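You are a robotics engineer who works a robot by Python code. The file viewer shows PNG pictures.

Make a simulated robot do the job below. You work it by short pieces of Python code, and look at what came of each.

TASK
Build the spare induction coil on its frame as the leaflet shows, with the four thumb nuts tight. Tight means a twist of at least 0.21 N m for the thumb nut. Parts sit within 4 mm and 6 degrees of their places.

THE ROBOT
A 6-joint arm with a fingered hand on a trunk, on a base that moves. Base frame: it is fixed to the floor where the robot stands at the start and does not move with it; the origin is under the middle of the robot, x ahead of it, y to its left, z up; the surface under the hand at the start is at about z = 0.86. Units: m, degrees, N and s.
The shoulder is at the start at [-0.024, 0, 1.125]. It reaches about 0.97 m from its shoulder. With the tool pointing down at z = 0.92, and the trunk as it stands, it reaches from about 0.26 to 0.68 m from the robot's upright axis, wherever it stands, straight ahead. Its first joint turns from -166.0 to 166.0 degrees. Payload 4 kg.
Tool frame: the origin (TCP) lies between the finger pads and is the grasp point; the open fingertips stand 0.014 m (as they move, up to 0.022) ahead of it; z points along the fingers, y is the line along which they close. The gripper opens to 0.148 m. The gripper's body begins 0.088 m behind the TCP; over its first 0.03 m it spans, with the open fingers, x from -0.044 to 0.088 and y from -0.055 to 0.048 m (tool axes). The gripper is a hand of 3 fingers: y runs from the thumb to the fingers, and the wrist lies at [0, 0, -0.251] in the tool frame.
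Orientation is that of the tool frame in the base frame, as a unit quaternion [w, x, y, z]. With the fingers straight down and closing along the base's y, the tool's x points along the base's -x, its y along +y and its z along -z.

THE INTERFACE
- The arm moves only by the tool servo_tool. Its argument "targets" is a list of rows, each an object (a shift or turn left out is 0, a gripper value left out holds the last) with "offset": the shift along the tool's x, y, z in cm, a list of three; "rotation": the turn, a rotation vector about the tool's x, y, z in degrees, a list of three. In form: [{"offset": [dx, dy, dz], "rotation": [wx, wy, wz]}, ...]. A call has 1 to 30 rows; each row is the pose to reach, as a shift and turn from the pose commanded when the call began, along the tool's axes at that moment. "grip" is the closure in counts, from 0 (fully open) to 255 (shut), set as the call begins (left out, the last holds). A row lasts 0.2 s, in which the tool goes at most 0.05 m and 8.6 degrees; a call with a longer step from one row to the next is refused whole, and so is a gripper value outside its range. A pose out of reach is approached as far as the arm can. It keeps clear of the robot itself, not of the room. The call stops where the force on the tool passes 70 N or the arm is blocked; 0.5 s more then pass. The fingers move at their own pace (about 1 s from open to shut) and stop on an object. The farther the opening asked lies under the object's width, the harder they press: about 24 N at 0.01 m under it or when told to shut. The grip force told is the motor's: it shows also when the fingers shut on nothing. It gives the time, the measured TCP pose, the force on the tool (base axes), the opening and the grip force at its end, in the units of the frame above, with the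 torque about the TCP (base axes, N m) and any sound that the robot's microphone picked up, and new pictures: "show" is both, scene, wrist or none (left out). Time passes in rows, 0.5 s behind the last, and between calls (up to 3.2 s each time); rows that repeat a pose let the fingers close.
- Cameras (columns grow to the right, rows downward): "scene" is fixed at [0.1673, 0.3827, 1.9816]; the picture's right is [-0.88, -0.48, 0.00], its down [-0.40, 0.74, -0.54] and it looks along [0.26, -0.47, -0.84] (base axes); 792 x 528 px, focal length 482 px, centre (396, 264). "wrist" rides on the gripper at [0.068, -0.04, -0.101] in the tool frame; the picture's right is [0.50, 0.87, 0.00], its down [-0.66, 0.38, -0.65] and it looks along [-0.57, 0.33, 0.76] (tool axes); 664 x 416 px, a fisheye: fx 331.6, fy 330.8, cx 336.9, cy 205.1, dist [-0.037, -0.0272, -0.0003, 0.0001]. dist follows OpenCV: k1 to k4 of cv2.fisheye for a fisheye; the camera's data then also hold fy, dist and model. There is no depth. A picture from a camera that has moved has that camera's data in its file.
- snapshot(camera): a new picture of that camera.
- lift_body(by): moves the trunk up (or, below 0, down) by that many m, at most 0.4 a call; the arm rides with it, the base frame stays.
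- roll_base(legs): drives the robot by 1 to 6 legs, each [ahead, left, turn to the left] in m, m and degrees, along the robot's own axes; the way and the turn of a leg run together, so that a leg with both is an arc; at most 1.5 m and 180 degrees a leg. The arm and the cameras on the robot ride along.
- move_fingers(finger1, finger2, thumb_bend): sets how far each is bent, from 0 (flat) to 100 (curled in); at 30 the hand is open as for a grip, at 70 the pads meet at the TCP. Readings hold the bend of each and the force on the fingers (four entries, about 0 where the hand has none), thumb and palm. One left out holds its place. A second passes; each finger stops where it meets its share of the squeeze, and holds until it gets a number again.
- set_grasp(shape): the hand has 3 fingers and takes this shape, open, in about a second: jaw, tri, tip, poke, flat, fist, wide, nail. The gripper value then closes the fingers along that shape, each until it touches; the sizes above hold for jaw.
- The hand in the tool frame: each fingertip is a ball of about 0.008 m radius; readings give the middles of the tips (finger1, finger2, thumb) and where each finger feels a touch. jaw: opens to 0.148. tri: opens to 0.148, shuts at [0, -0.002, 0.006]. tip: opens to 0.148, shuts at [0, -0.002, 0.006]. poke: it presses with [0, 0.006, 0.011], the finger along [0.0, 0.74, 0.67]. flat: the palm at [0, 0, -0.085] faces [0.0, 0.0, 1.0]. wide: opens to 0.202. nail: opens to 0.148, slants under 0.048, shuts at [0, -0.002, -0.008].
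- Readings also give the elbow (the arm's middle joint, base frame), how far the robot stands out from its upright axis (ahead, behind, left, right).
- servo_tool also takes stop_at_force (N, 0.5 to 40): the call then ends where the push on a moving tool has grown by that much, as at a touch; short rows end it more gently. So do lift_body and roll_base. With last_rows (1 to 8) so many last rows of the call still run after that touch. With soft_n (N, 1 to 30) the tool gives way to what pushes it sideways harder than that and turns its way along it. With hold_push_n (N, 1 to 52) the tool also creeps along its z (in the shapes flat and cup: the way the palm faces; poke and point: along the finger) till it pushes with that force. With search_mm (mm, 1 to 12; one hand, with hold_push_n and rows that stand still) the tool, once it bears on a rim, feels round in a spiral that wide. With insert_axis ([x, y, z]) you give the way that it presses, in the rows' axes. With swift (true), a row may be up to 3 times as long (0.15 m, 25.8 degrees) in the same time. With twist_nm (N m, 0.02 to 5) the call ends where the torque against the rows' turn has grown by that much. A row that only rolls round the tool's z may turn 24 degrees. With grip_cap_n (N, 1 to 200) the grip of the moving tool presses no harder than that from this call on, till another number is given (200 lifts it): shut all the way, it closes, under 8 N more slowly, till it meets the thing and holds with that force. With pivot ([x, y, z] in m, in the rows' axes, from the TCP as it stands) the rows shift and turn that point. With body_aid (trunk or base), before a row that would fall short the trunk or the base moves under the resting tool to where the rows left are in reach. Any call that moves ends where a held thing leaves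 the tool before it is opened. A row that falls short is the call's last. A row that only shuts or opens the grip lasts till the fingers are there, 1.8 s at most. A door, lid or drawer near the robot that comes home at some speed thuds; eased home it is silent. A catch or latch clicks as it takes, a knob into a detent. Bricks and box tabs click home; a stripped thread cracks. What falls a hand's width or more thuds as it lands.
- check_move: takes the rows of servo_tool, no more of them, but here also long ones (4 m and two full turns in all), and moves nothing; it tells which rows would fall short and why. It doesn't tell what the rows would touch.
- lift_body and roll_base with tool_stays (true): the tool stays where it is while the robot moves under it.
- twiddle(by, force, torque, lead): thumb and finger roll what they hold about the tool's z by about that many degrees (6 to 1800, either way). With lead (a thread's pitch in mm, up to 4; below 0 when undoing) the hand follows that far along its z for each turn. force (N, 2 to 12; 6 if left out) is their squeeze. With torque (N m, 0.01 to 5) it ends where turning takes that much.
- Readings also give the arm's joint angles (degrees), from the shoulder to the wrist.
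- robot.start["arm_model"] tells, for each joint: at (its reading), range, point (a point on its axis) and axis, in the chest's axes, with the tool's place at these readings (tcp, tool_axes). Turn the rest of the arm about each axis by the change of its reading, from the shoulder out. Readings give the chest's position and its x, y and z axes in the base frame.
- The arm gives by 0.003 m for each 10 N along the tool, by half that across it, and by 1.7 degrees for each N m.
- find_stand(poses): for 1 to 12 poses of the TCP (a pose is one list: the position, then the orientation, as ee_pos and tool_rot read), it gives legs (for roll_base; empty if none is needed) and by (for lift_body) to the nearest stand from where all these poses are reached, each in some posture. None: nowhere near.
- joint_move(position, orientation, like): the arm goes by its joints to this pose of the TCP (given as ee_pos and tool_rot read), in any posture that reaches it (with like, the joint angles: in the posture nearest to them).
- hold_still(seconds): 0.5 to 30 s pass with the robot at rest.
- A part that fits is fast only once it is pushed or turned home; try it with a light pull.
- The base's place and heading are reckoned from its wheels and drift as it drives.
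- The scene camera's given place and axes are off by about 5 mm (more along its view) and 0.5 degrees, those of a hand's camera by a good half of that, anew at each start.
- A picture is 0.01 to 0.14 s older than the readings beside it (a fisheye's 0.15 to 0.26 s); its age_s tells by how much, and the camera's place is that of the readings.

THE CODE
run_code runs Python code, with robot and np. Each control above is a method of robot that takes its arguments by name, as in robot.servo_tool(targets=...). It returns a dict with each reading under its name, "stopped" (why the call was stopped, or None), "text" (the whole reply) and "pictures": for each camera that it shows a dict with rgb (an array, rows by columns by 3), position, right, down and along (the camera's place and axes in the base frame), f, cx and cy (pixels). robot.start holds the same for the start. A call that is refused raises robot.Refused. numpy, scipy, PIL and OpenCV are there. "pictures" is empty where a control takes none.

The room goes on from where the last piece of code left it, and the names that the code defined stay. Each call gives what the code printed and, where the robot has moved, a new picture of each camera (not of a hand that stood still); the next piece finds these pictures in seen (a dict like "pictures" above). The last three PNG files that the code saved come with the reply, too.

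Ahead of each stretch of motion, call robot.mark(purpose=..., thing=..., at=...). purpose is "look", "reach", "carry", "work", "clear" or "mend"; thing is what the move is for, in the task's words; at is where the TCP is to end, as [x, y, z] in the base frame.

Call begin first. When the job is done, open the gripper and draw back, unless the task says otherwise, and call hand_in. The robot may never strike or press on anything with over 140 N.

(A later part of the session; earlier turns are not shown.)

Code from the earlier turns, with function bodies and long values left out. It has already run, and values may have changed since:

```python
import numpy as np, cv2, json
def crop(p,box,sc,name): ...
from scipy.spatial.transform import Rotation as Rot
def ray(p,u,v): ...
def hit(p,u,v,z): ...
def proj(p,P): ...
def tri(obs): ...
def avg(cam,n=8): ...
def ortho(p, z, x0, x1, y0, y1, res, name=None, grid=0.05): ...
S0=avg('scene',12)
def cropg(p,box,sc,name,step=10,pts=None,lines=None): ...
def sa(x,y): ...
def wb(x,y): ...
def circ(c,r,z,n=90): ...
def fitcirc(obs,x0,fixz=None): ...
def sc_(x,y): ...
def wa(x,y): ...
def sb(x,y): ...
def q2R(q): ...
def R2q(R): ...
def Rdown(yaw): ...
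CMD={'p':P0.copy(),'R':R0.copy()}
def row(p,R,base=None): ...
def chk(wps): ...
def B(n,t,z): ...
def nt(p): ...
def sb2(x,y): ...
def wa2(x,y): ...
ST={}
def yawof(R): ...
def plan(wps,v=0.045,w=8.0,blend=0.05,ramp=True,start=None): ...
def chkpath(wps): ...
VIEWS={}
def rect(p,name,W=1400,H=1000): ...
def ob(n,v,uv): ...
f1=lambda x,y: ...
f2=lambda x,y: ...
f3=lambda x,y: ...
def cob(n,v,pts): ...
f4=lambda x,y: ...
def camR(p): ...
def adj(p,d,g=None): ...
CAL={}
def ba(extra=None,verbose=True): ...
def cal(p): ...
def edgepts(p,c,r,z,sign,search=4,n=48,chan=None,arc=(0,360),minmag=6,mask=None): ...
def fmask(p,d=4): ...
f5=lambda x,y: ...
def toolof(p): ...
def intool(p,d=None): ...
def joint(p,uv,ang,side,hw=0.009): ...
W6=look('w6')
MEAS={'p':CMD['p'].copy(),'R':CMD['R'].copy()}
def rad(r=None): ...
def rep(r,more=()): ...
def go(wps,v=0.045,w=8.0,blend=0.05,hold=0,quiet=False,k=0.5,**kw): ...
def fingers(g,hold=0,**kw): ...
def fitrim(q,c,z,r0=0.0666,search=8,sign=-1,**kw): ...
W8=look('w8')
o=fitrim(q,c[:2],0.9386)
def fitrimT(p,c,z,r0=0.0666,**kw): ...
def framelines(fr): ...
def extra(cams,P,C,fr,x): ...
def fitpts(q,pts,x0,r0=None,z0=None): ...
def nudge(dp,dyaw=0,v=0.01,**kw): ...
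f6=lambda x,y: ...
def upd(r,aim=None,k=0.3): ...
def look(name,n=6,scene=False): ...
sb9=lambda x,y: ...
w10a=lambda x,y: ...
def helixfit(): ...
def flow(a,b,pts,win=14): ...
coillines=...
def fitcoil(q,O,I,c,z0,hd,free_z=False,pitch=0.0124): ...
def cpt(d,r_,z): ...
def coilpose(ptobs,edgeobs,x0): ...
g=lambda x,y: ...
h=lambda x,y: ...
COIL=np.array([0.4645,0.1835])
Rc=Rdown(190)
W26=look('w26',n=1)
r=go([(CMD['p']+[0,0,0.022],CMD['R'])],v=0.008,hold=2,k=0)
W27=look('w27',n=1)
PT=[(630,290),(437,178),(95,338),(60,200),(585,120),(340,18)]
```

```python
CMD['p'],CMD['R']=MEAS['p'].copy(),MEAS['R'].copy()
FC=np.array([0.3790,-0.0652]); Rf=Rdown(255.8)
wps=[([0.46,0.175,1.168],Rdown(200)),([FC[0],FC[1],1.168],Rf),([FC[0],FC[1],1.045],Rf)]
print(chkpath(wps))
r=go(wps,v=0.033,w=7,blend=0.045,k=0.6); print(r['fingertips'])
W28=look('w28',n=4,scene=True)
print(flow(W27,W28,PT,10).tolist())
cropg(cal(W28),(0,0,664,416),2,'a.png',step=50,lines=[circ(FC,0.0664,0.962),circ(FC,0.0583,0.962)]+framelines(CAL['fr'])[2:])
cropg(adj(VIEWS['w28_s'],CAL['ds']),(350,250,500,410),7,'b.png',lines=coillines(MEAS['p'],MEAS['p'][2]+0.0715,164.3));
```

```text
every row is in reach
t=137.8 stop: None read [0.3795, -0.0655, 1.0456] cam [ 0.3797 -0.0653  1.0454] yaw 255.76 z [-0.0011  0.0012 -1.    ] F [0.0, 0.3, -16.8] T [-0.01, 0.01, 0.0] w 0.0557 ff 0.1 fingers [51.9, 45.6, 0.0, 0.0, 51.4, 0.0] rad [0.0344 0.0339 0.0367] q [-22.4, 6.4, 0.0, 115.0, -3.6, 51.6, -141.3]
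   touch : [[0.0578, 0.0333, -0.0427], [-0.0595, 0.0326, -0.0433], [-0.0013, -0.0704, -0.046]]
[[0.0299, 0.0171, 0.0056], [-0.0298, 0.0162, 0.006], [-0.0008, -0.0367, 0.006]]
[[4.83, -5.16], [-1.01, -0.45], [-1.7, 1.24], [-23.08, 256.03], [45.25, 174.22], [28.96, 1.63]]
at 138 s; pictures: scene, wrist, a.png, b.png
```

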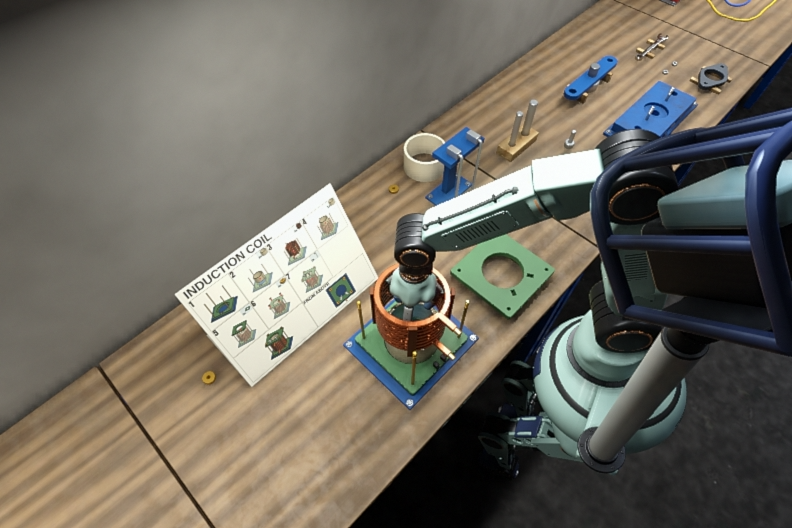

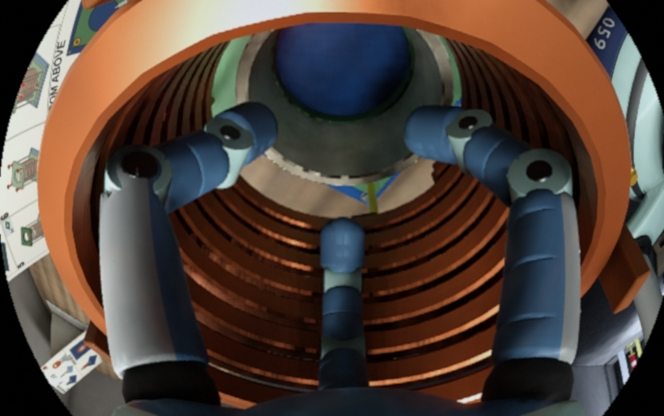

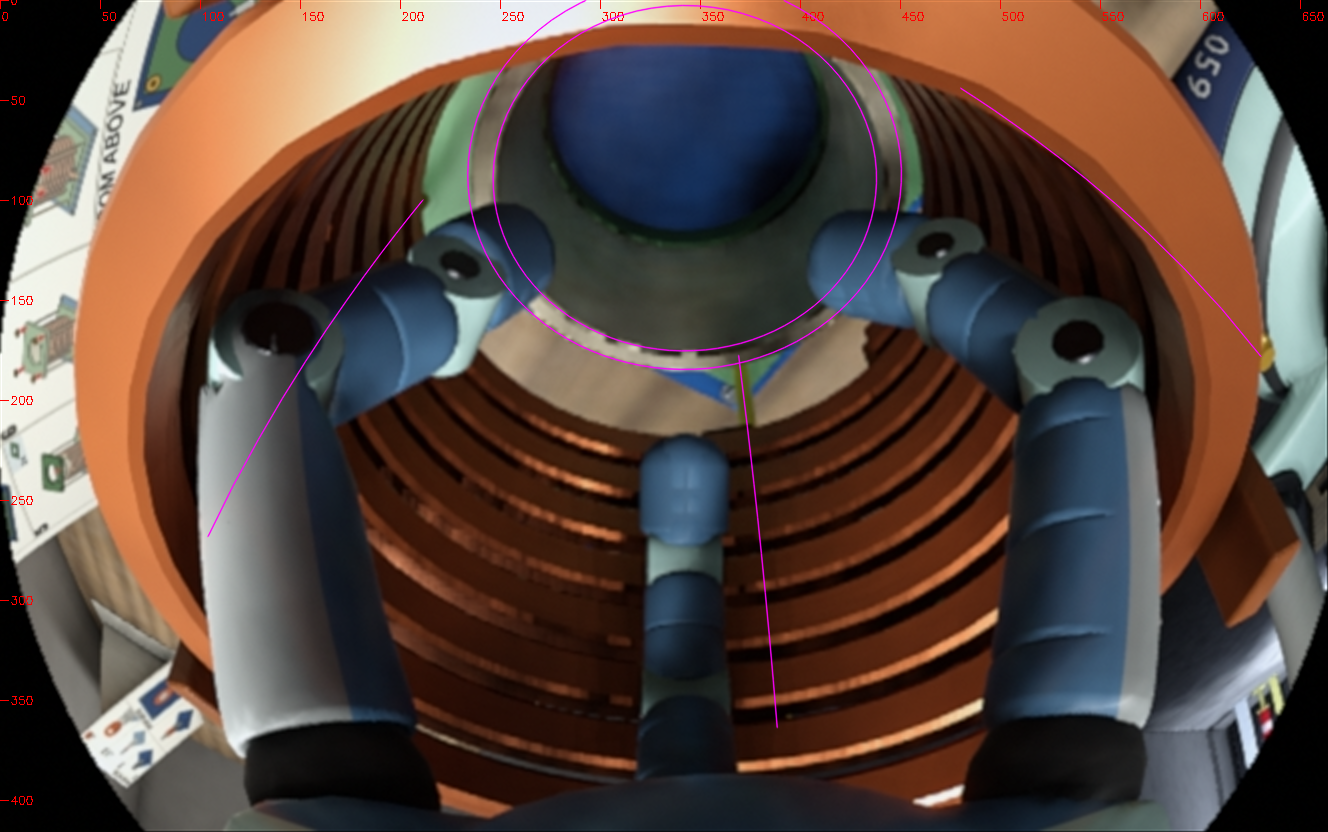

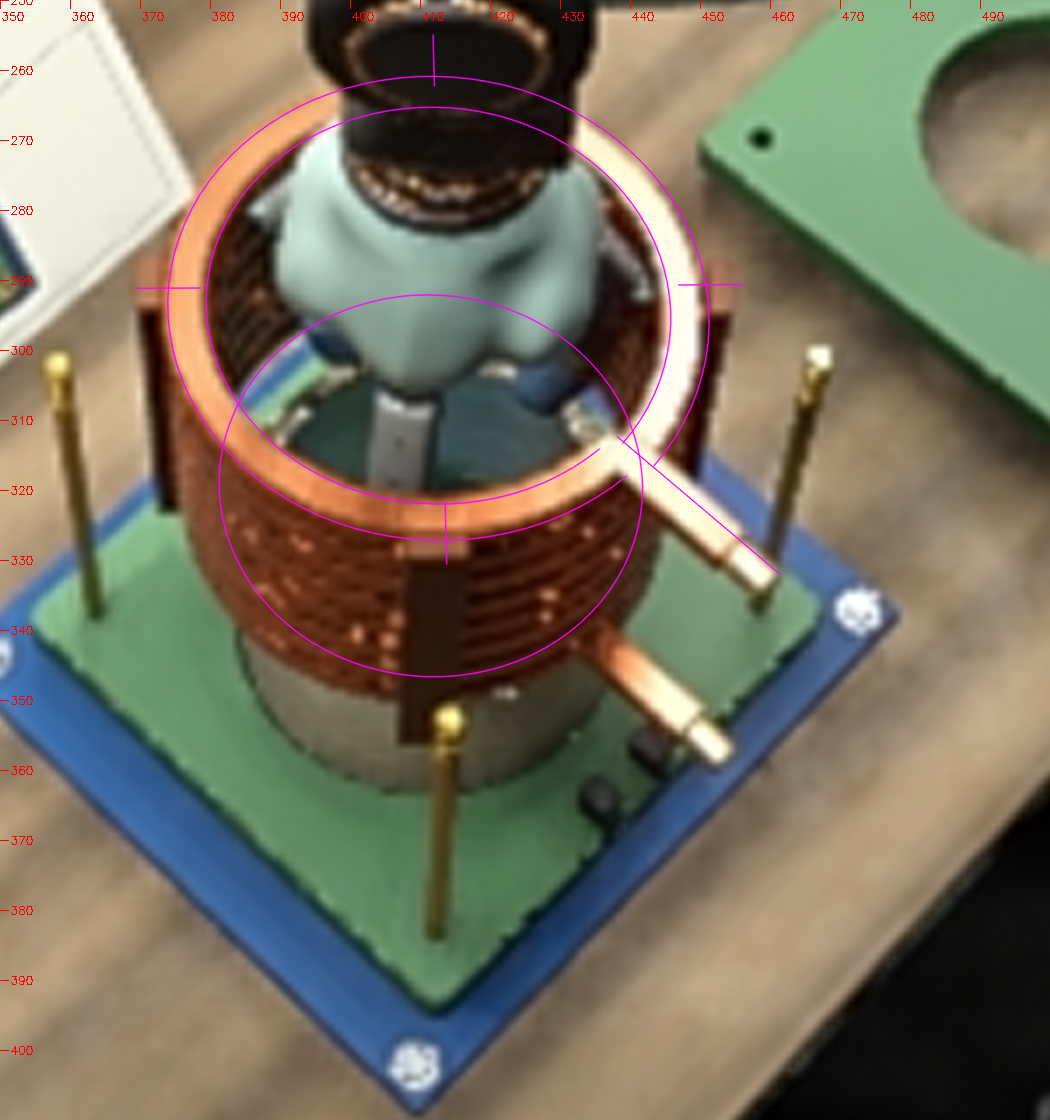

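```python
qs=adj(VIEWS['w28_s'],CAL['ds']); q=cal(W28); g=lambda x,y:(350+x/7,250+y/7)
Bp=[f5(*a) for a in [(426,160),(440,100),(490,370),(560,412),(630,433),(750,429),(810,410),(850,385),(922,180),(910,115)]]
cp,cR=coilpose([(qs,'tipU',g(768,583),2),(qs,'tipL',g(722,755),2),(qs,'b45',g(717,286),2),(qs,'b315',g(433,547),2),(qs,'b225',g(152,283),2)],
 [(q,'B',Bp,1.0),(q,'I',[f5(*a) for a in [(147,400),(200,250),(420,85),(690,45),(950,85),(1150,240),(1195,400)]],0.2)],[.379,-.065,1.117,0.0,0,np.radians(163)])
print('lower edge alone',fitpts(q,Bp,[.379,-.065,.0687,.99],r0=0.0687))
e=edgepts(q,FC,0.0583,0.962,+1,search=4,mask=fmask(q,3),minmag=4); print('sleeve',fitpts(q,e,[.379,-.065,.058,.962],z0=0.962))
print('pegs',CAL['P']['pegR'],CAL['P']['pegL'],'mid heading',np.degrees(np.arctan2(*((CAL['P']['pegR']+CAL['P']['pegL'])[:2]/2-CAL['fr'][:2])[::-1])))
for z in (0.985,0.99,0.995): h_=hit(qs,*g(722,755),z); print(z,np.round(h_,4),np.degrees(np.arctan2(h_[1]-FC[1],h_[0]-FC[0])),np.hypot(*(h_[:2]-FC)))
```

```text
top [ 0.381  -0.0657  1.1181] tilt deg [ 0.47 -0.3 ] heading 162.8 bottom [ 0.3817 -0.0646  0.9821] res [-0.2, -1.2, -0.4, -0.0, 2.2, -0.1, 0.4, -1.5, -1.2, -2.8, 0.4, -3.7, -1.8, 0.0, 0.3, 0.3, -1.1, -1.0, 0.7, -1.3, 0.4, -0.6, -1.0, -0.0, -0.9, -0.4, 0.7]
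lower edge alone (array([ 0.3811, -0.0632,  0.0687,  0.9937]), np.float64(0.86), 10)
sleeve (array([ 0.3772, -0.0646,  0.0594,  0.962 ]), np.float64(0.4), 26)
pegs [ 0.28650893 -0.05345912  0.90399433] [ 0.29373872 -0.02903296  0.90436236] mid heading 164.58839978708878
0.985 [ 0.2567 -0.0284  0.985 ] 163.24093636867937 0.12770810222357554
0.99 [ 0.2563 -0.0263  0.99  ] 162.43159833968335 0.12874069565062662
0.995 [ 0.2558 -0.0243  0.995 ] 161.6352959030753 0.12979856541293772
at 138 s; pictures: none, as the robot has not moved
```

```python
r=nudge([-0.0028,-0.0008,-0.012],1.9,quiet=True)
r=go([(CMD['p']+[0,0,-0.061],CMD['R'])],v=0.005,k=0,stop_at_force=6)
W29=look('w29',n=4,scene=True)
qs=adj(VIEWS['w29_s'],CAL['ds'])
pg=(CAL['P']['pegR']+CAL['P']['pegL'])/2; d=(pg[:2]-CAL['fr'][:2]); d/=np.linalg.norm(d); zl=MEAS['p'][2]-0.0635+0.009
cropg(qs,(395,310,485,400),12,'b.png',lines=[np.array([np.r_[CAL['fr'][:2]+d*k,zl] for k in (0.08,0.131)])],pts=[CAL['P']['pegR'],CAL['P']['pegL']]);
```

```text
t=142.1 stop: None read [0.3737, -0.0661, 0.9723] cam [ 0.3743 -0.0661  0.9722] yaw 257.89 z [-4.e-03  5.e-04 -1.e+00] F [-0.6, -0.2, -15.7] T [-0.02, 0.1, -0.01] w 0.0553 ff 0.0 fingers [51.7, 45.5, 0.0, 0.0, 55.2, 0.0] rad [0.0333 0.0344 0.0367] q [-22.0, 13.0, 0.0, 120.2, -4.2, 40.0, -142.7]
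   touch : [[0.0575, 0.0324, -0.0429], [-0.0594, 0.0328, -0.0426], [-0.0002, -0.0702, -0.0455]]
at 142 s; pictures: scene, wrist, b.png
```

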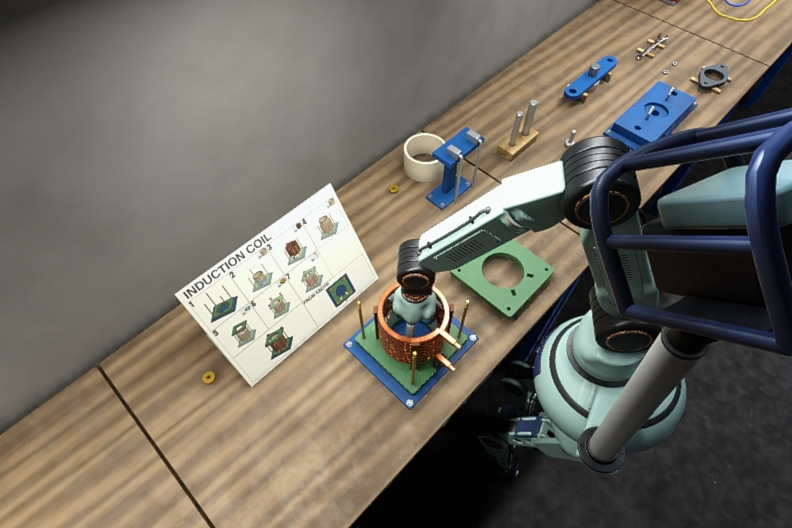

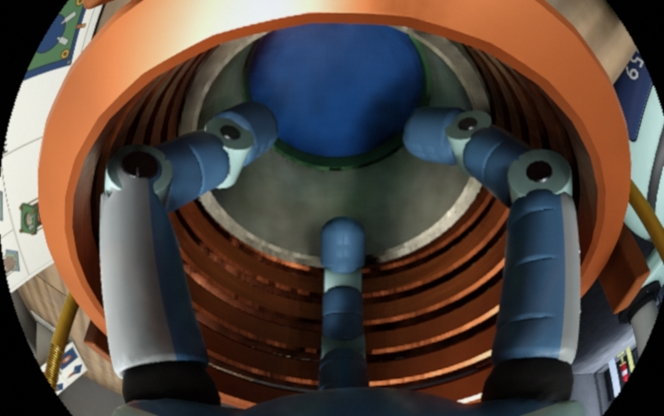

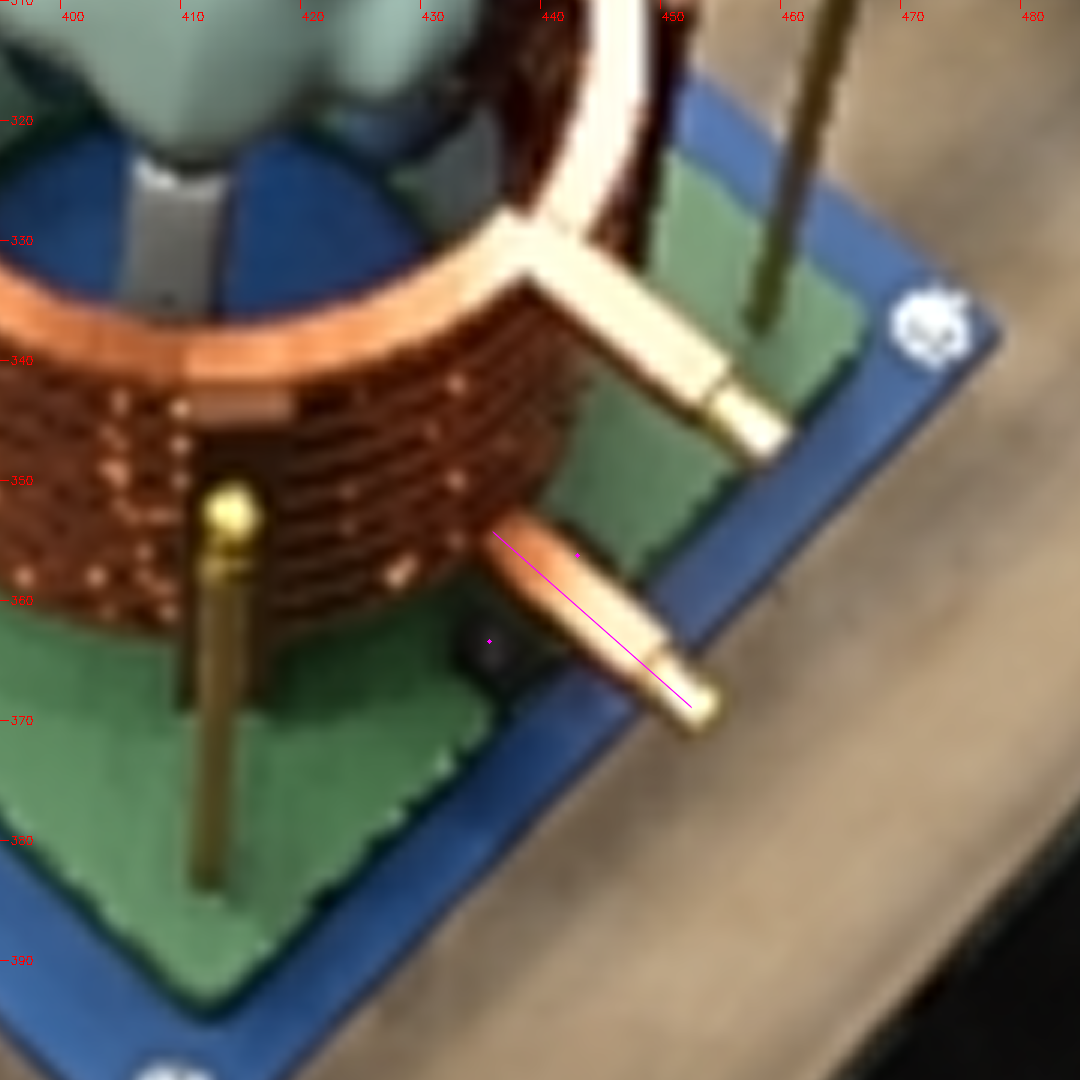

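```python
r=go([(CMD['p']+[0.002,0.0005,-0.003],CMD['R']),(CMD['p']+[0.002,0.0005,-0.032],CMD['R'])],v=0.003,k=0,stop_at_force=14)
W30=look('w30',n=4,scene=True)
qs=adj(VIEWS['w30_s'],CAL['ds']); zl=MEAS['p'][2]-0.0635+0.009
cropg(qs,(395,310,485,400),12,'b.png',lines=[np.array([np.r_[CAL['fr'][:2]+d*k,zl] for k in (0.08,0.131)])],pts=[CAL['P']['pegR'],CAL['P']['pegL']]);
```

```text
t=144.8 stop: stopped in row 11: the force on the tool changed by as much as was asked; the commanded pose now lies on the row's line, as far along as the tool got read [0.3755, -0.065, 0.9563] cam [ 0.3766 -0.0648  0.9562] yaw 257.77 z [-5.0e-04 -1.4e-03 -1.0e+00] F [-1.4, -1.0, 0.3] T [0.02, -0.2, -0.02] w 0.0555 ff 0.1 fingers [53.5, 47.4, 0.0, 0.0, 56.7, 0.0] rad [0.0336 0.0335 0.0367] q [-22.0, 15.2, 0.0, 120.2, -4.8, 37.8, -142.2]
   touch : [[0.0582, 0.0332, -0.0424], [-0.0598, 0.0326, -0.0429], [-0.0014, -0.0696, -0.0444]]
   stopped in row 11 : the force on the tool changed by as much as was asked; the commanded pose now lies on the row's line, as far along as the tool got
at 145 s; pictures: scene, wrist, b.png
```

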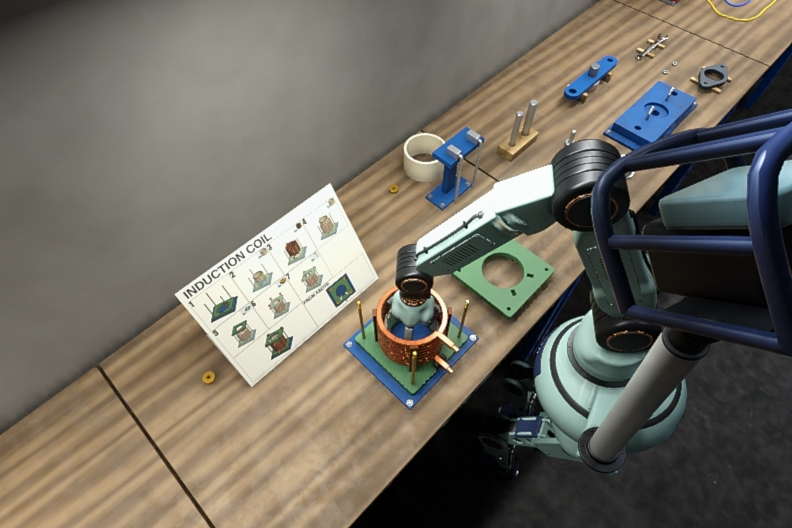

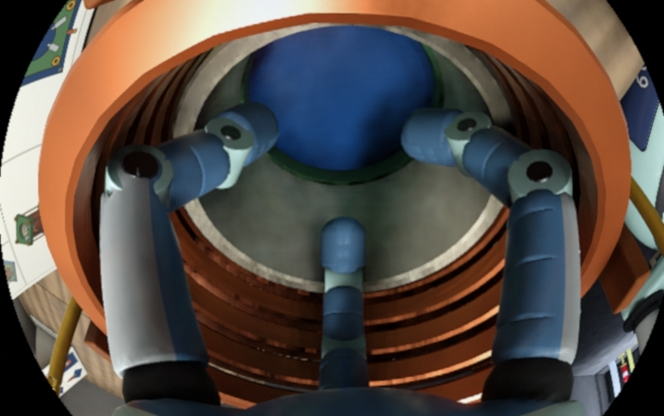

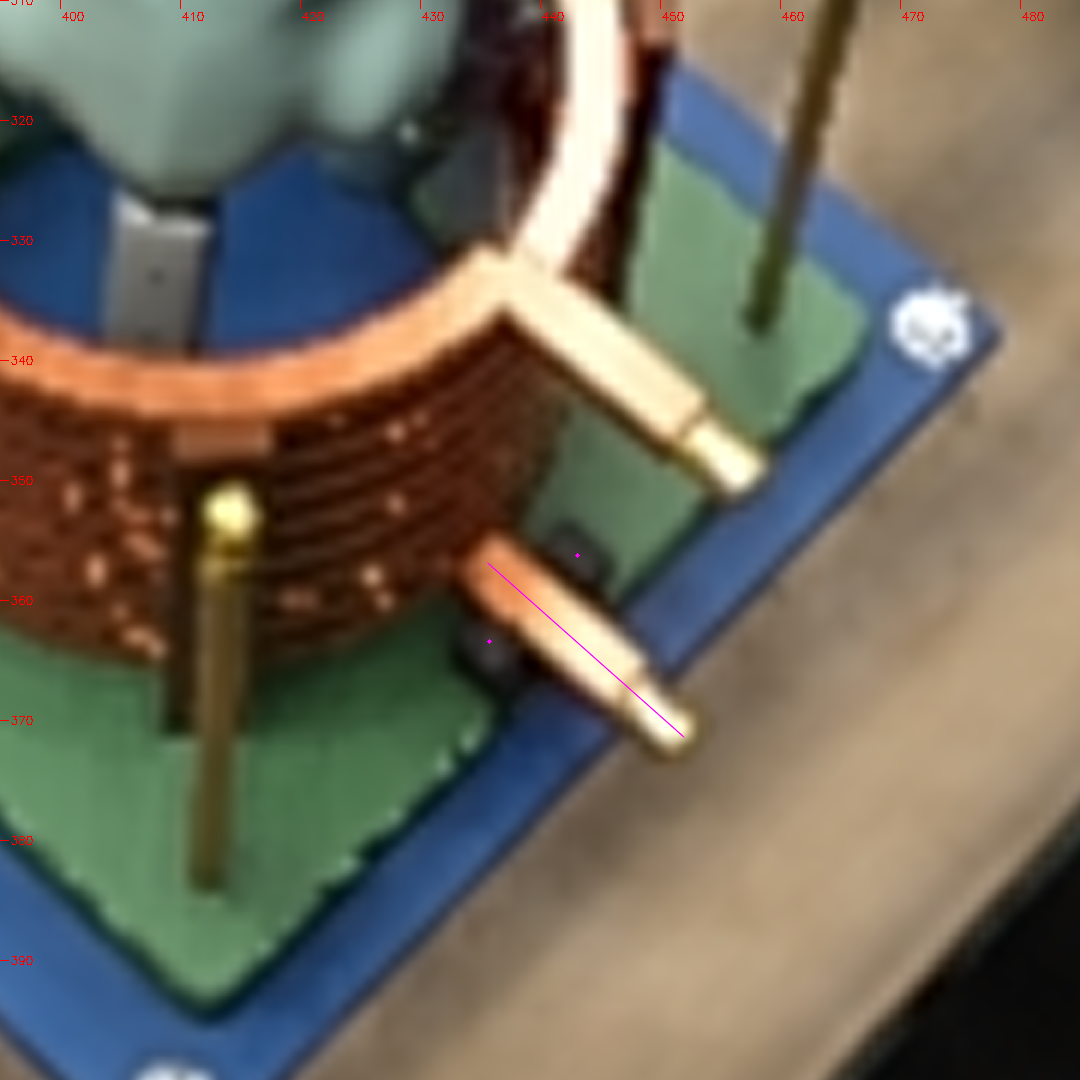

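```python
robot.mark(purpose='clear',thing='coil',at=[0.377,-0.065,1.11])
r=fingers(232)
W31=look('w31',n=4,scene=True)
for nm,q in [('s',adj(S0,CAL['ds'])),('w1',CAL['cams']['w1']),('w3',CAL['cams']['w3']),('w6',cal(W6)),('w8',cal(W8))]:
    c=np.array([0.622,-0.617])
    for sr in (6,2.5):
        e=edgepts(q,c,0.0664,0.939,-1,search=sr,mask=fmask(q,2),minmag=12)
        if len(e)>4: o=fitpts(q,e,[c[0],c[1],.066,.939],r0=0.0664,z0=0.939); c=o[0][:2]
    print(nm,o,nt(o[0][:2]))
print(ST['chest position'],ST['chest axes'],ST['robot x, y, heading'])
```

```text
t=145.5 stop: None read [0.3766, -0.0656, 0.9556] cam [ 0.3766 -0.0653  0.9556] yaw 257.93 z [-0.0014  0.0012 -1.    ] F [-0.9, -0.9, -0.6] T [-0.01, -0.01, 0.01] w 0.0256 ff 0.0 fingers [0.1, 0.0, 0.0, 0.1, 0.0, 0.1] rad [0.022  0.0219 0.0222] q [-21.8, 15.1, 0.0, 120.4, -4.5, 37.6, -142.6]
   mean force : [-0.01, 0.35, 0.18]
s (array([ 0.6264, -0.617 ,  0.0664,  0.939 ]), np.float64(0.53), 34) [ 0.7722 -0.4204]
w1 (array([ 0.6272, -0.6169,  0.0664,  0.939 ]), np.float64(0.46), 22) [ 0.7729 -0.4201]
w3 (array([ 0.6241, -0.6192,  0.0664,  0.939 ]), np.float64(0.57), 33) [ 0.7706 -0.4232]
w6 (array([ 0.6256, -0.6207,  0.0664,  0.939 ]), np.float64(0.7), 28) [ 0.7725 -0.4242]
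w8 (array([ 0.6262, -0.6213,  0.0664,  0.939 ]), np.float64(0.65), 24) [ 0.7732 -0.4246]
[-0.0423, -0.217, 1.1298] [[0.9912, 0.0009, -0.1322], [-0.0009, 1.0, 0.0], [0.1322, 0.0001, 0.9912]] [0.0134, -0.2171, 0.2]
at 146 s; pictures: scene, wrist
```

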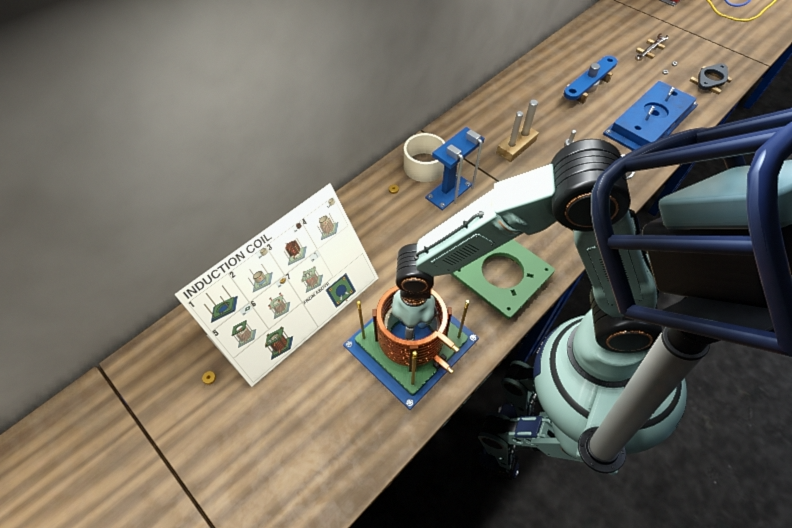

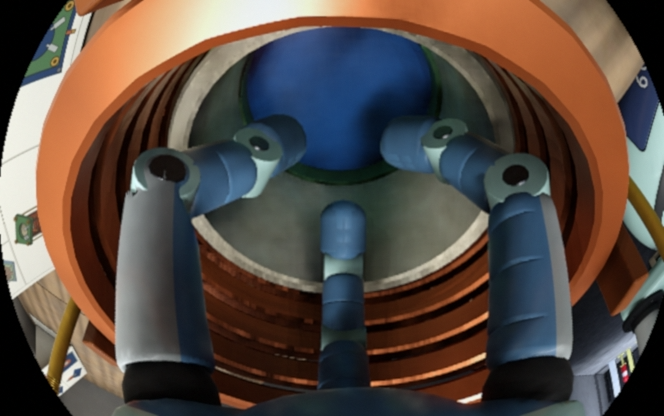

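```python
print(ST['stands out'])
def Rt(yaw,tilt,az):  # tool leaning so that its z points outward along heading az
    a=np.radians(az); ax=np.array([np.sin(a),-np.cos(a),0]); return Rot.from_rotvec(ax*np.radians(tilt)).as_matrix()@Rdown(yaw)
S2=np.array([0.626,-0.618])
for tl in (6,8,9,10,11,12):
    R=Rt(118,tl,-32); print(tl,np.round(R[:,2],3),chkpath([([0.38,-0.065,1.12],Rdown(250)),([0.55,-0.4,1.12],Rdown(140)),([S2[0],S2[1],0.93],R)])[:110],'|',chkpath([([0.38,-0.065,1.12],Rdown(250)),([0.55,-0.4,1.12],Rdown(140)),([S2[0],S2[1],0.965],R)])[:90])
qs=adj(VIEWS['w31_s'],CAL['ds'])
ortho(CAL['cams']['w1'],0.861,-0.05,0.35,-0.5,0.0,0.0006,'a.png',0.05)
ortho(qs,0.861,-0.05,0.35,-0.5,0.0,0.0006,'b.png',0.05)
r=robot.find_stand(poses=[[0.626,-0.618,0.93]+R2q(Rdown(118))]); print(r['text'])
```

```text
[0.429, 0.278, 0.357, 0.26]
6 [ 0.089 -0.055 -0.995] would fall short: row 3 (row 3: the arm is stretched; short by 0.009 m and 1.0 degrees; no clear posture reach | would fall short: row 3 (row 3: the arm is stretched; short by 0.016 m and 1.0 degrees; no
8 [ 0.118 -0.074 -0.99 ] every row is in reach | every row is in reach
9 [ 0.133 -0.083 -0.988] every row is in reach | every row is in reach
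10 [ 0.147 -0.092 -0.985] every row is in reach | every row is in reach
11 [ 0.162 -0.101 -0.982] every row is in reach | every row is in reach
12 [ 0.176 -0.11  -0.978] every row is in reach | every row is in reach
legs: [[0.15, 0.0, 0.0]]
by: -0.2
at 146 s; pictures: scene, wrist, a.png, b.png
```

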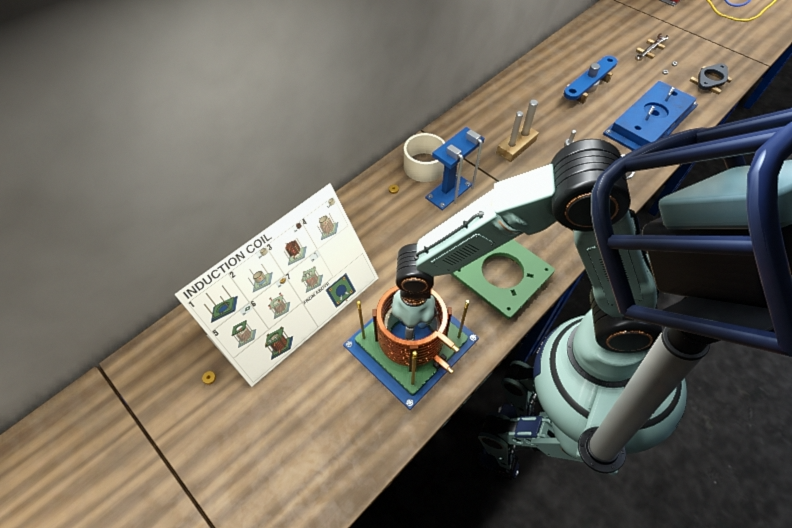

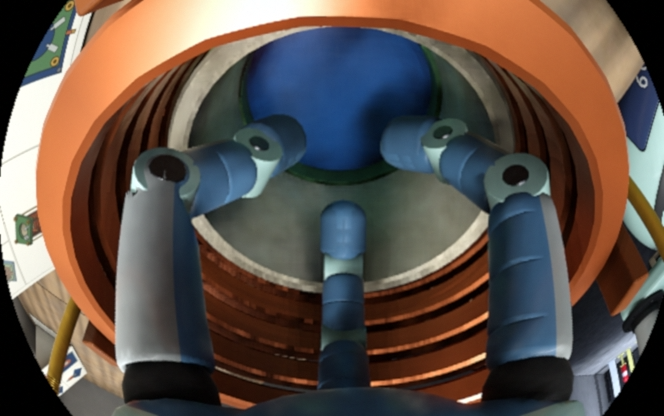

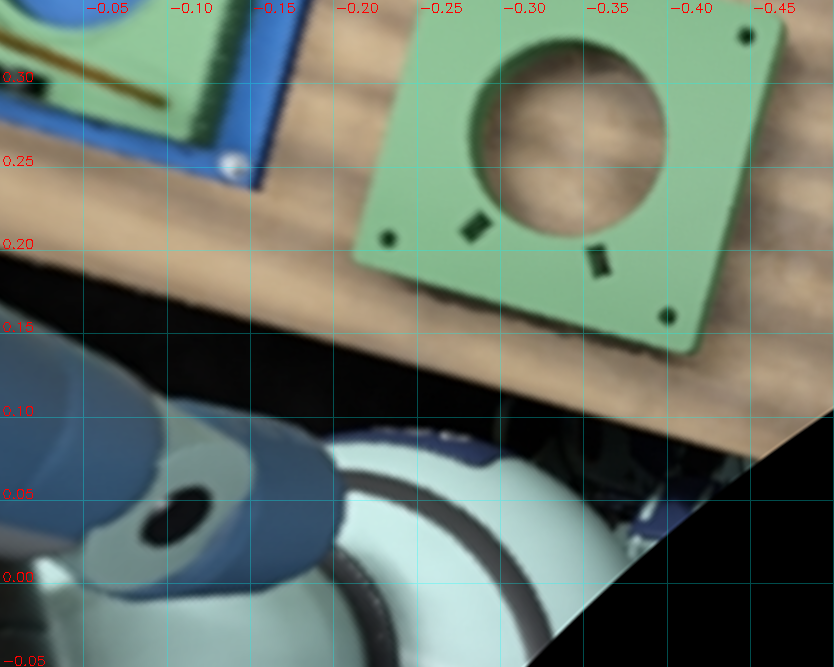

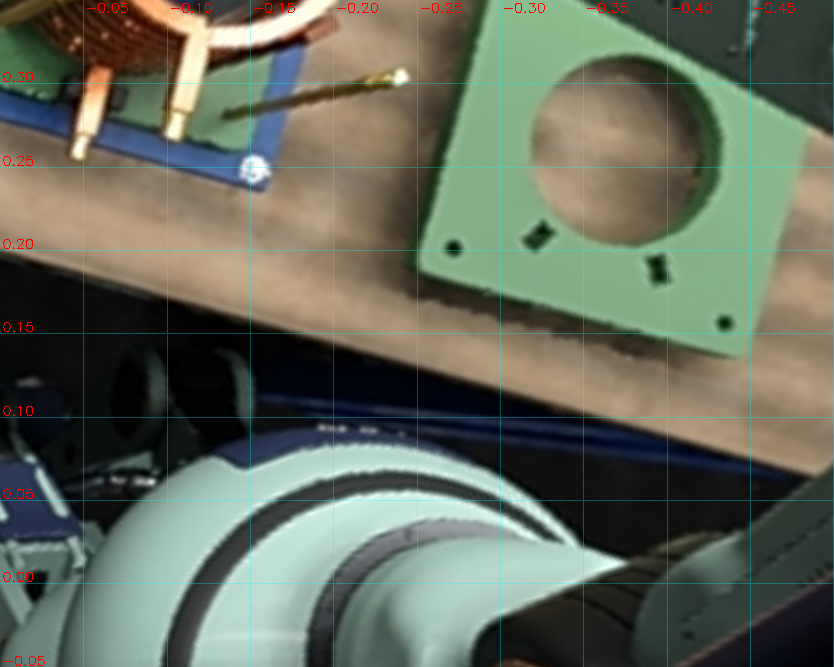

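```python
p=CMD['p'].copy()
wps=[([p[0],p[1],1.125],Rdown(250)),(B(0.48,-0.09,1.125),Rdown(170)),(B(0.62,-0.19,1.07),Rdown(100)),(B(0.70,-0.19,1.0),Rdown(58))]
print(chkpath(wps))
robot.mark(purpose='reach',thing='second sleeve',at=[0.626,-0.618,0.93])
r=go([([p[0],p[1],1.05],CMD['R'])]+wps,w=8.4,blend=0.04)
W32=look('w32',n=4,scene=True)
for d in (0.26,0.27,0.28,0.29): print(d,chkpath([(B(0.5,-0.2,1.12),Rdown(100)),([-0.0126+d*np.cos(-0.4),-0.217+d*np.sin(-0.4),0.89],Rdown(100))])[:80])
```

```text
would fall short: row 4 (row 4: joint 6 at its end (1 is at the shoulder); short by 0.057 m and 170.0 degrees; another posture of the arm reaches the last pose; with body_aid the robot looks for a place from which the rows are in reach)
t=151.7 stop: None read [0.6185, -0.3775, 0.9985] cam [ 0.6195 -0.3771  0.9985] yaw 57.87 z [ 0.0018  0.0045 -1.    ] F [0.4, -0.1, 0.7] T [0.03, 0.0, 0.0] w 0.0186 ff 0.1 fingers [0.0, 0.0, 0.0, 0.1, 0.0, 0.1] rad [0.0178 0.0171 0.0171] q [14.9, 43.5, 0.0, 59.3, 2.4, 69.9, 16.6]
0.26 would fall short: row 2 (row 2: joint 3 at its end (1 is at the shoulder); short
0.27 would fall short: row 2 (row 2: joint 3 at its end (1 is at the shoulder); short
0.28 every row is in reach
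0.29 every row is in reach
at 152 s; pictures: scene, wrist
```

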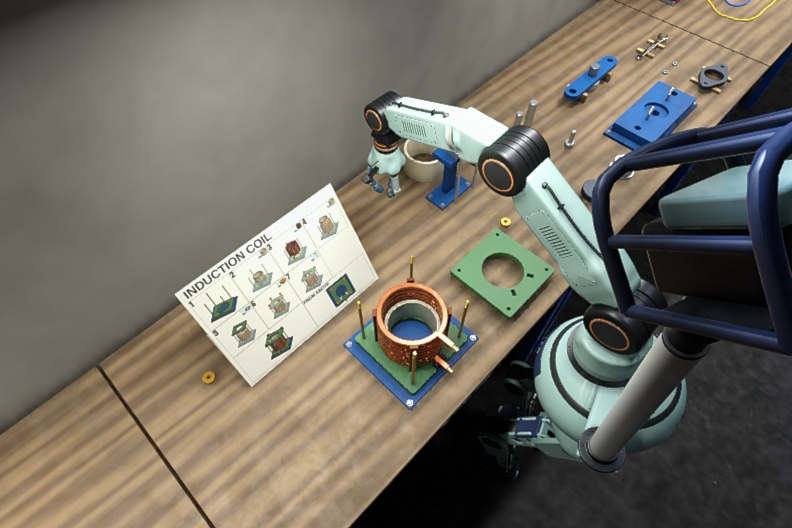

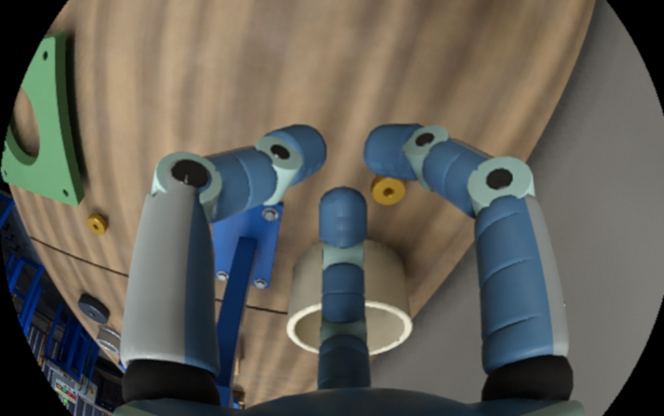

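```python
before=MEAS['p'].copy()
r=upd(robot.roll_base(legs=[[0.0155,-0.025,0]])); rep(r); print(r['robot x, y, heading'],r['chest position'],MEAS['p']-before)
W33=look('w33',n=4,scene=True)
for tl in (0,1,2,3,4):
    R=Rt(58,tl,-30); print(tl,[chkpath([([S2[0],S2[1],z],R)])[:75] for z in (0.93,0.965)])
cropg(cal(W33),(0,0,664,416),2,'a.png',step=50,lines=[circ(S2,0.0664,0.939)],pts=[CAL['P'][k] for k in ('nutA','nutB','plateBR','plateBL')]);
```

```text
t=152.9 stop: None read [0.6363, -0.4024, 0.9965] cam [ 0.637  -0.4021  0.9978] yaw 57.96 z [ 0.0031  0.0051 -1.    ] F [-0.3, -0.7, 0.3] T [0.02, 0.02, 0.0] w 0.0186 ff 0.0 fingers [0.0, 0.0, 0.0, 0.1, 0.1, 0.0] rad [0.0178 0.0171 0.0171] q [14.9, 43.5, 0.0, 59.3, 2.4, 69.8, 16.5]
[0.026, -0.24, -0.1] [-0.026, -0.2424, 1.1294] [ 0.01746403 -0.02505333 -0.00072639]
0 ['would fall short: row 1 (row 1: the arm is stretched; short by 0.011 m and ', 'would fall short: row 1 (row 1: the arm is stretched; short by 0.019 m and ']
1 ['every row is in reach', 'would fall short: row 1 (row 1: the arm is stretched; short by 0.008 m and ']
2 ['every row is in reach', 'every row is in reach']
3 ['every row is in reach', 'every row is in reach']
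4 ['every row is in reach', 'every row is in reach']
at 153 s; pictures: scene, wrist, a.png
```

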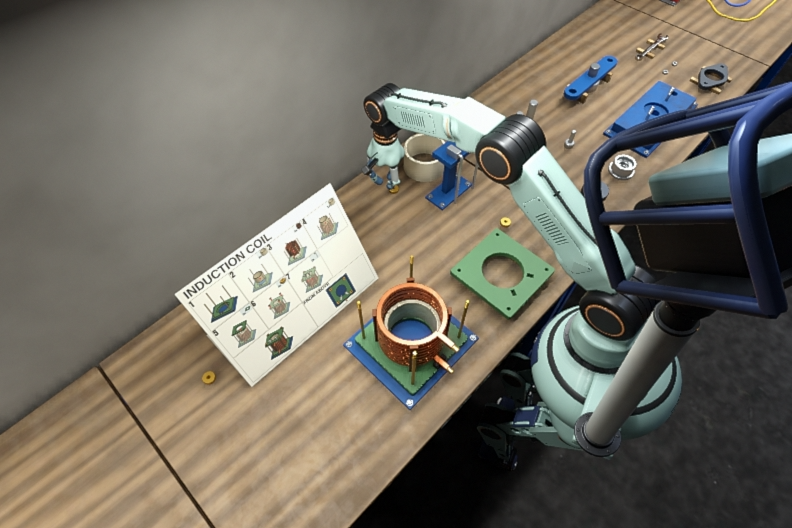

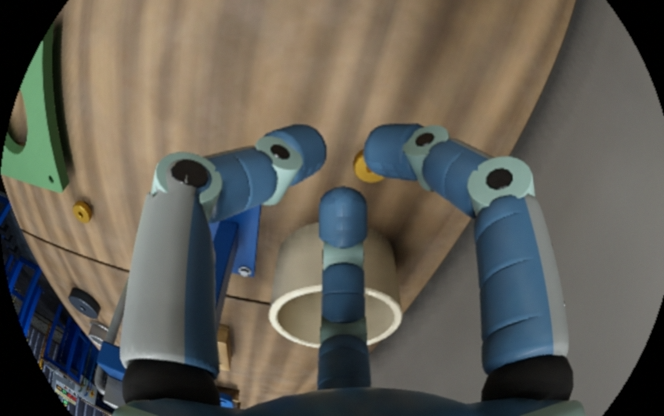

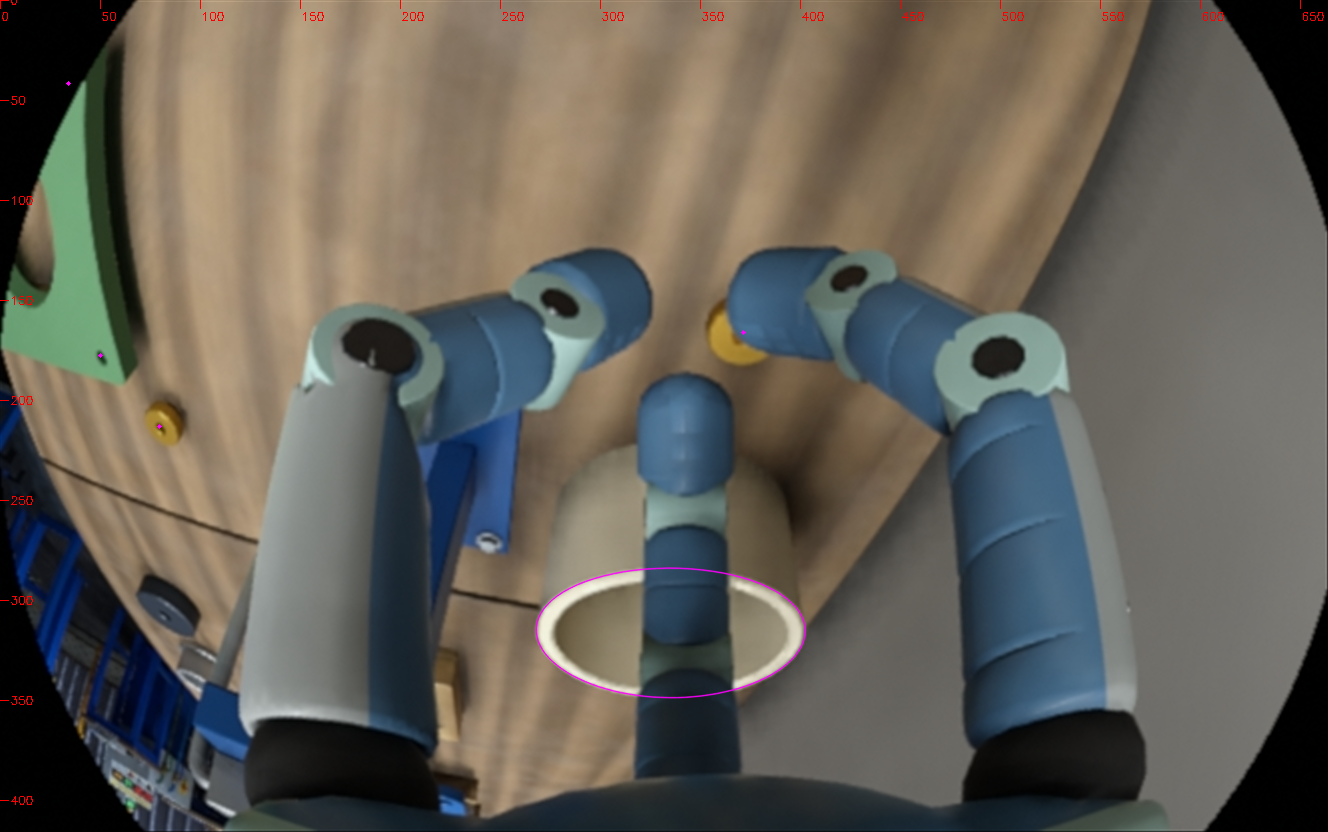

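```python
R2=Rt(58,3.5,-30)
r=go([(B(0.76,-0.29,0.975),Rt(58,2,-25)),([S2[0],S2[1],0.968],R2)],v=0.03,grip=62,k=0.4)
W34=look('w34',n=4,scene=True); q=cal(W34); o=fitrim(q,S2,0.939); print(o,rad(),ST['fingertips'])
cropg(q,(0,0,664,416),2,'a.png',step=50,lines=[circ(o[0],0.0664,o[0][2])]);
```

```text
t=155.2 stop: None read [0.6252, -0.6199, 0.9676] cam [ 0.6252 -0.6194  0.9678] yaw 58.17 z [ 0.0527 -0.033  -0.9981] F [-0.1, 0.9, 0.3] T [-0.01, 0.03, 0.0] w 0.1499 ff 0.1 fingers [0.1, 0.1, 0.0, 0.0, 0.0, 0.0] rad [0.0842 0.0849 0.0848] q [32.1, 62.5, 0.0, 28.3, 4.1, 79.1, -0.5]
(array([ 0.6255, -0.6191,  0.9397]), np.float64(0.09), 40) [0.0842 0.0849 0.0848] [[0.0729, 0.0422, 0.0045], [-0.0737, 0.0422, 0.0047], [-0.0005, -0.0848, 0.0035]]
at 155 s; pictures: scene, wrist, a.png
```

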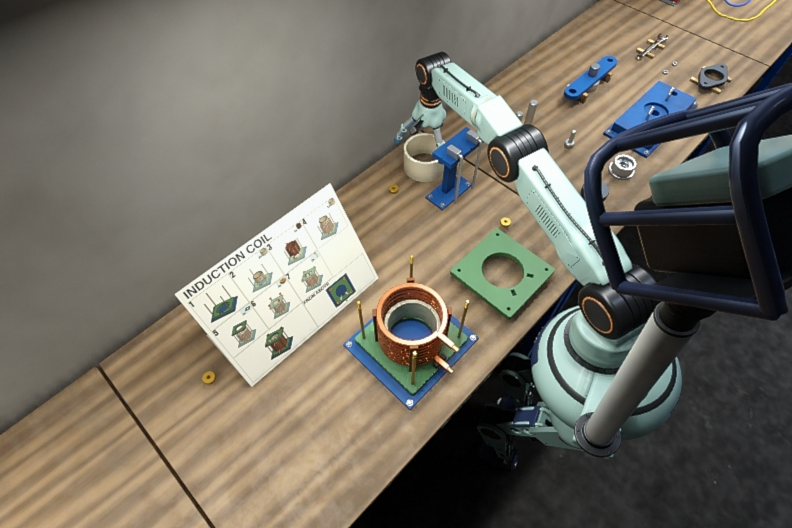

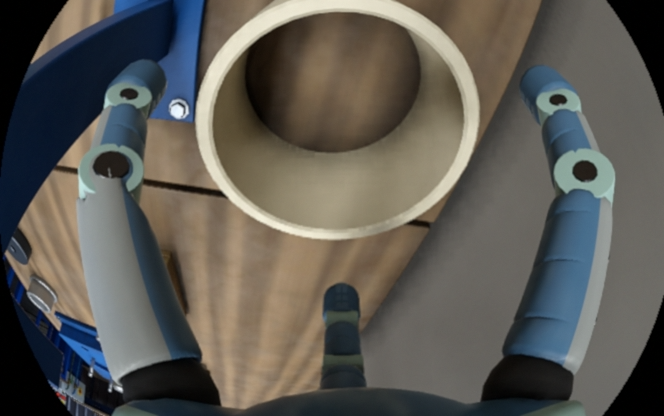

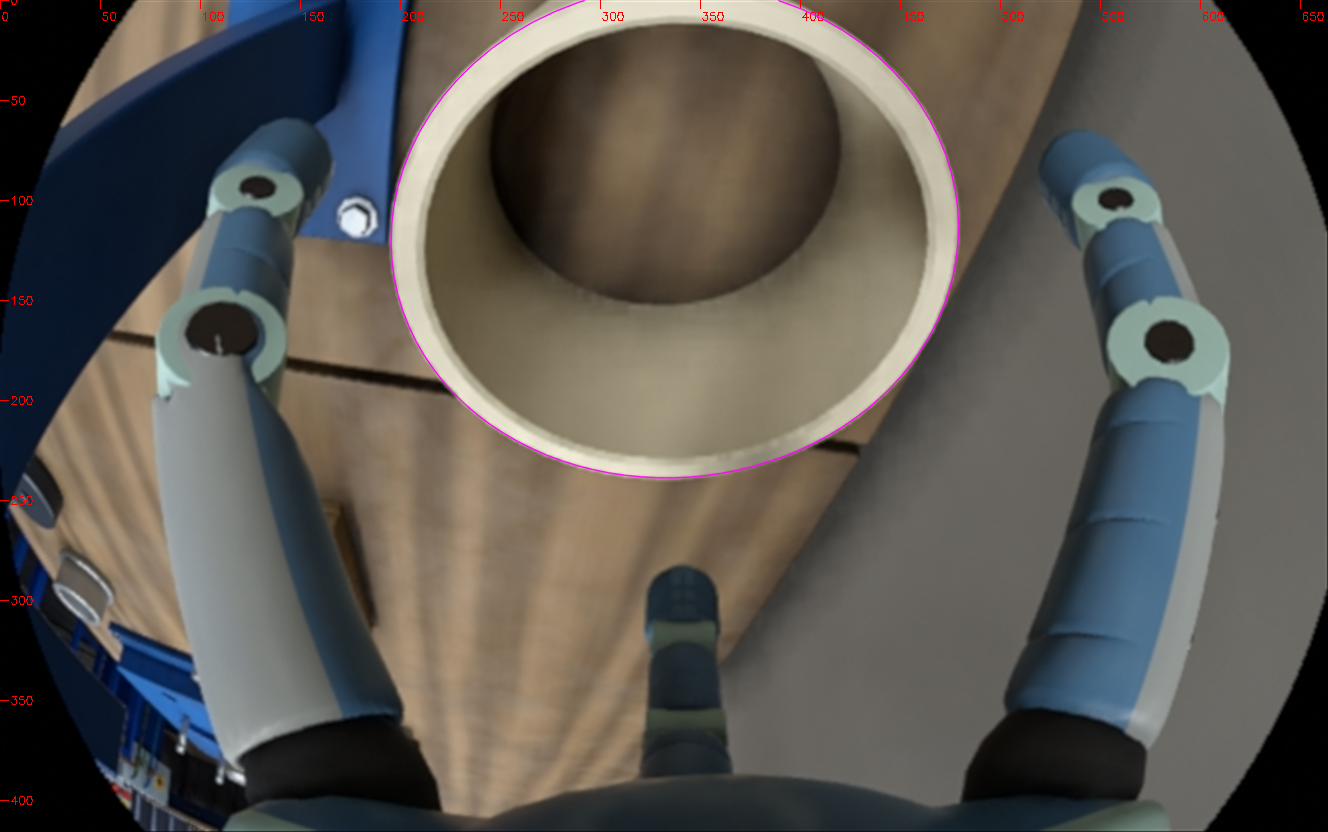

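```python
S2=o[0][:2]; R2=Rt(58,3.0,-30)
r=go([([S2[0],S2[1],0.935],R2)],v=0.012)
if max(r['finger forces'])<2 and not r['stopped']: r=fingers(255,hold=3); print(r['fingertips'])
W35=look('w35',n=2); print('rim',fitrim(cal(W35),S2,0.939))
```

```text
t=156.3 stop: None read [0.6245, -0.6185, 0.9365] cam [ 0.6253 -0.6183  0.9365] yaw 58.13 z [ 0.0464 -0.025  -0.9986] F [-0.3, 0.3, -0.2] T [-0.04, -0.04, 0.03] w 0.1499 ff 0.1 fingers [0.0, 0.1, 0.1, 0.0, 0.1, 0.1] rad [0.0842 0.0849 0.0848] q [31.9, 64.4, 0.0, 29.8, 4.3, 76.4, -0.6]
t=158.1 stop: None read [0.6241, -0.6186, 0.9368] cam [ 0.6245 -0.6184  0.9362] yaw 58.25 z [ 0.0459 -0.025  -0.9986] F [-1.2, 0.8, 0.0] T [-0.02, 0.05, 0.04] w 0.1249 ff 24.3 fingers [22.0, 21.6, 0.0, 0.0, 22.6, 0.0] rad [0.0703 0.0684 0.0722] q [31.9, 64.4, 0.0, 29.7, 4.3, 76.5, -0.7]
   mean force : [0.09, -0.02, -0.08]
   touch : [[0.057, 0.0334, 0.0064], [-0.0548, 0.0315, 0.0056], [0.0007, -0.0675, 0.0052]]
[[0.061, 0.0349, 0.006], [-0.0593, 0.0341, 0.0058], [0.0009, -0.0722, 0.0064]]
rim (array([ 0.6245, -0.6175,  0.94  ]), np.float64(0.17), 35)
at 158 s; pictures: scene, wrist
```

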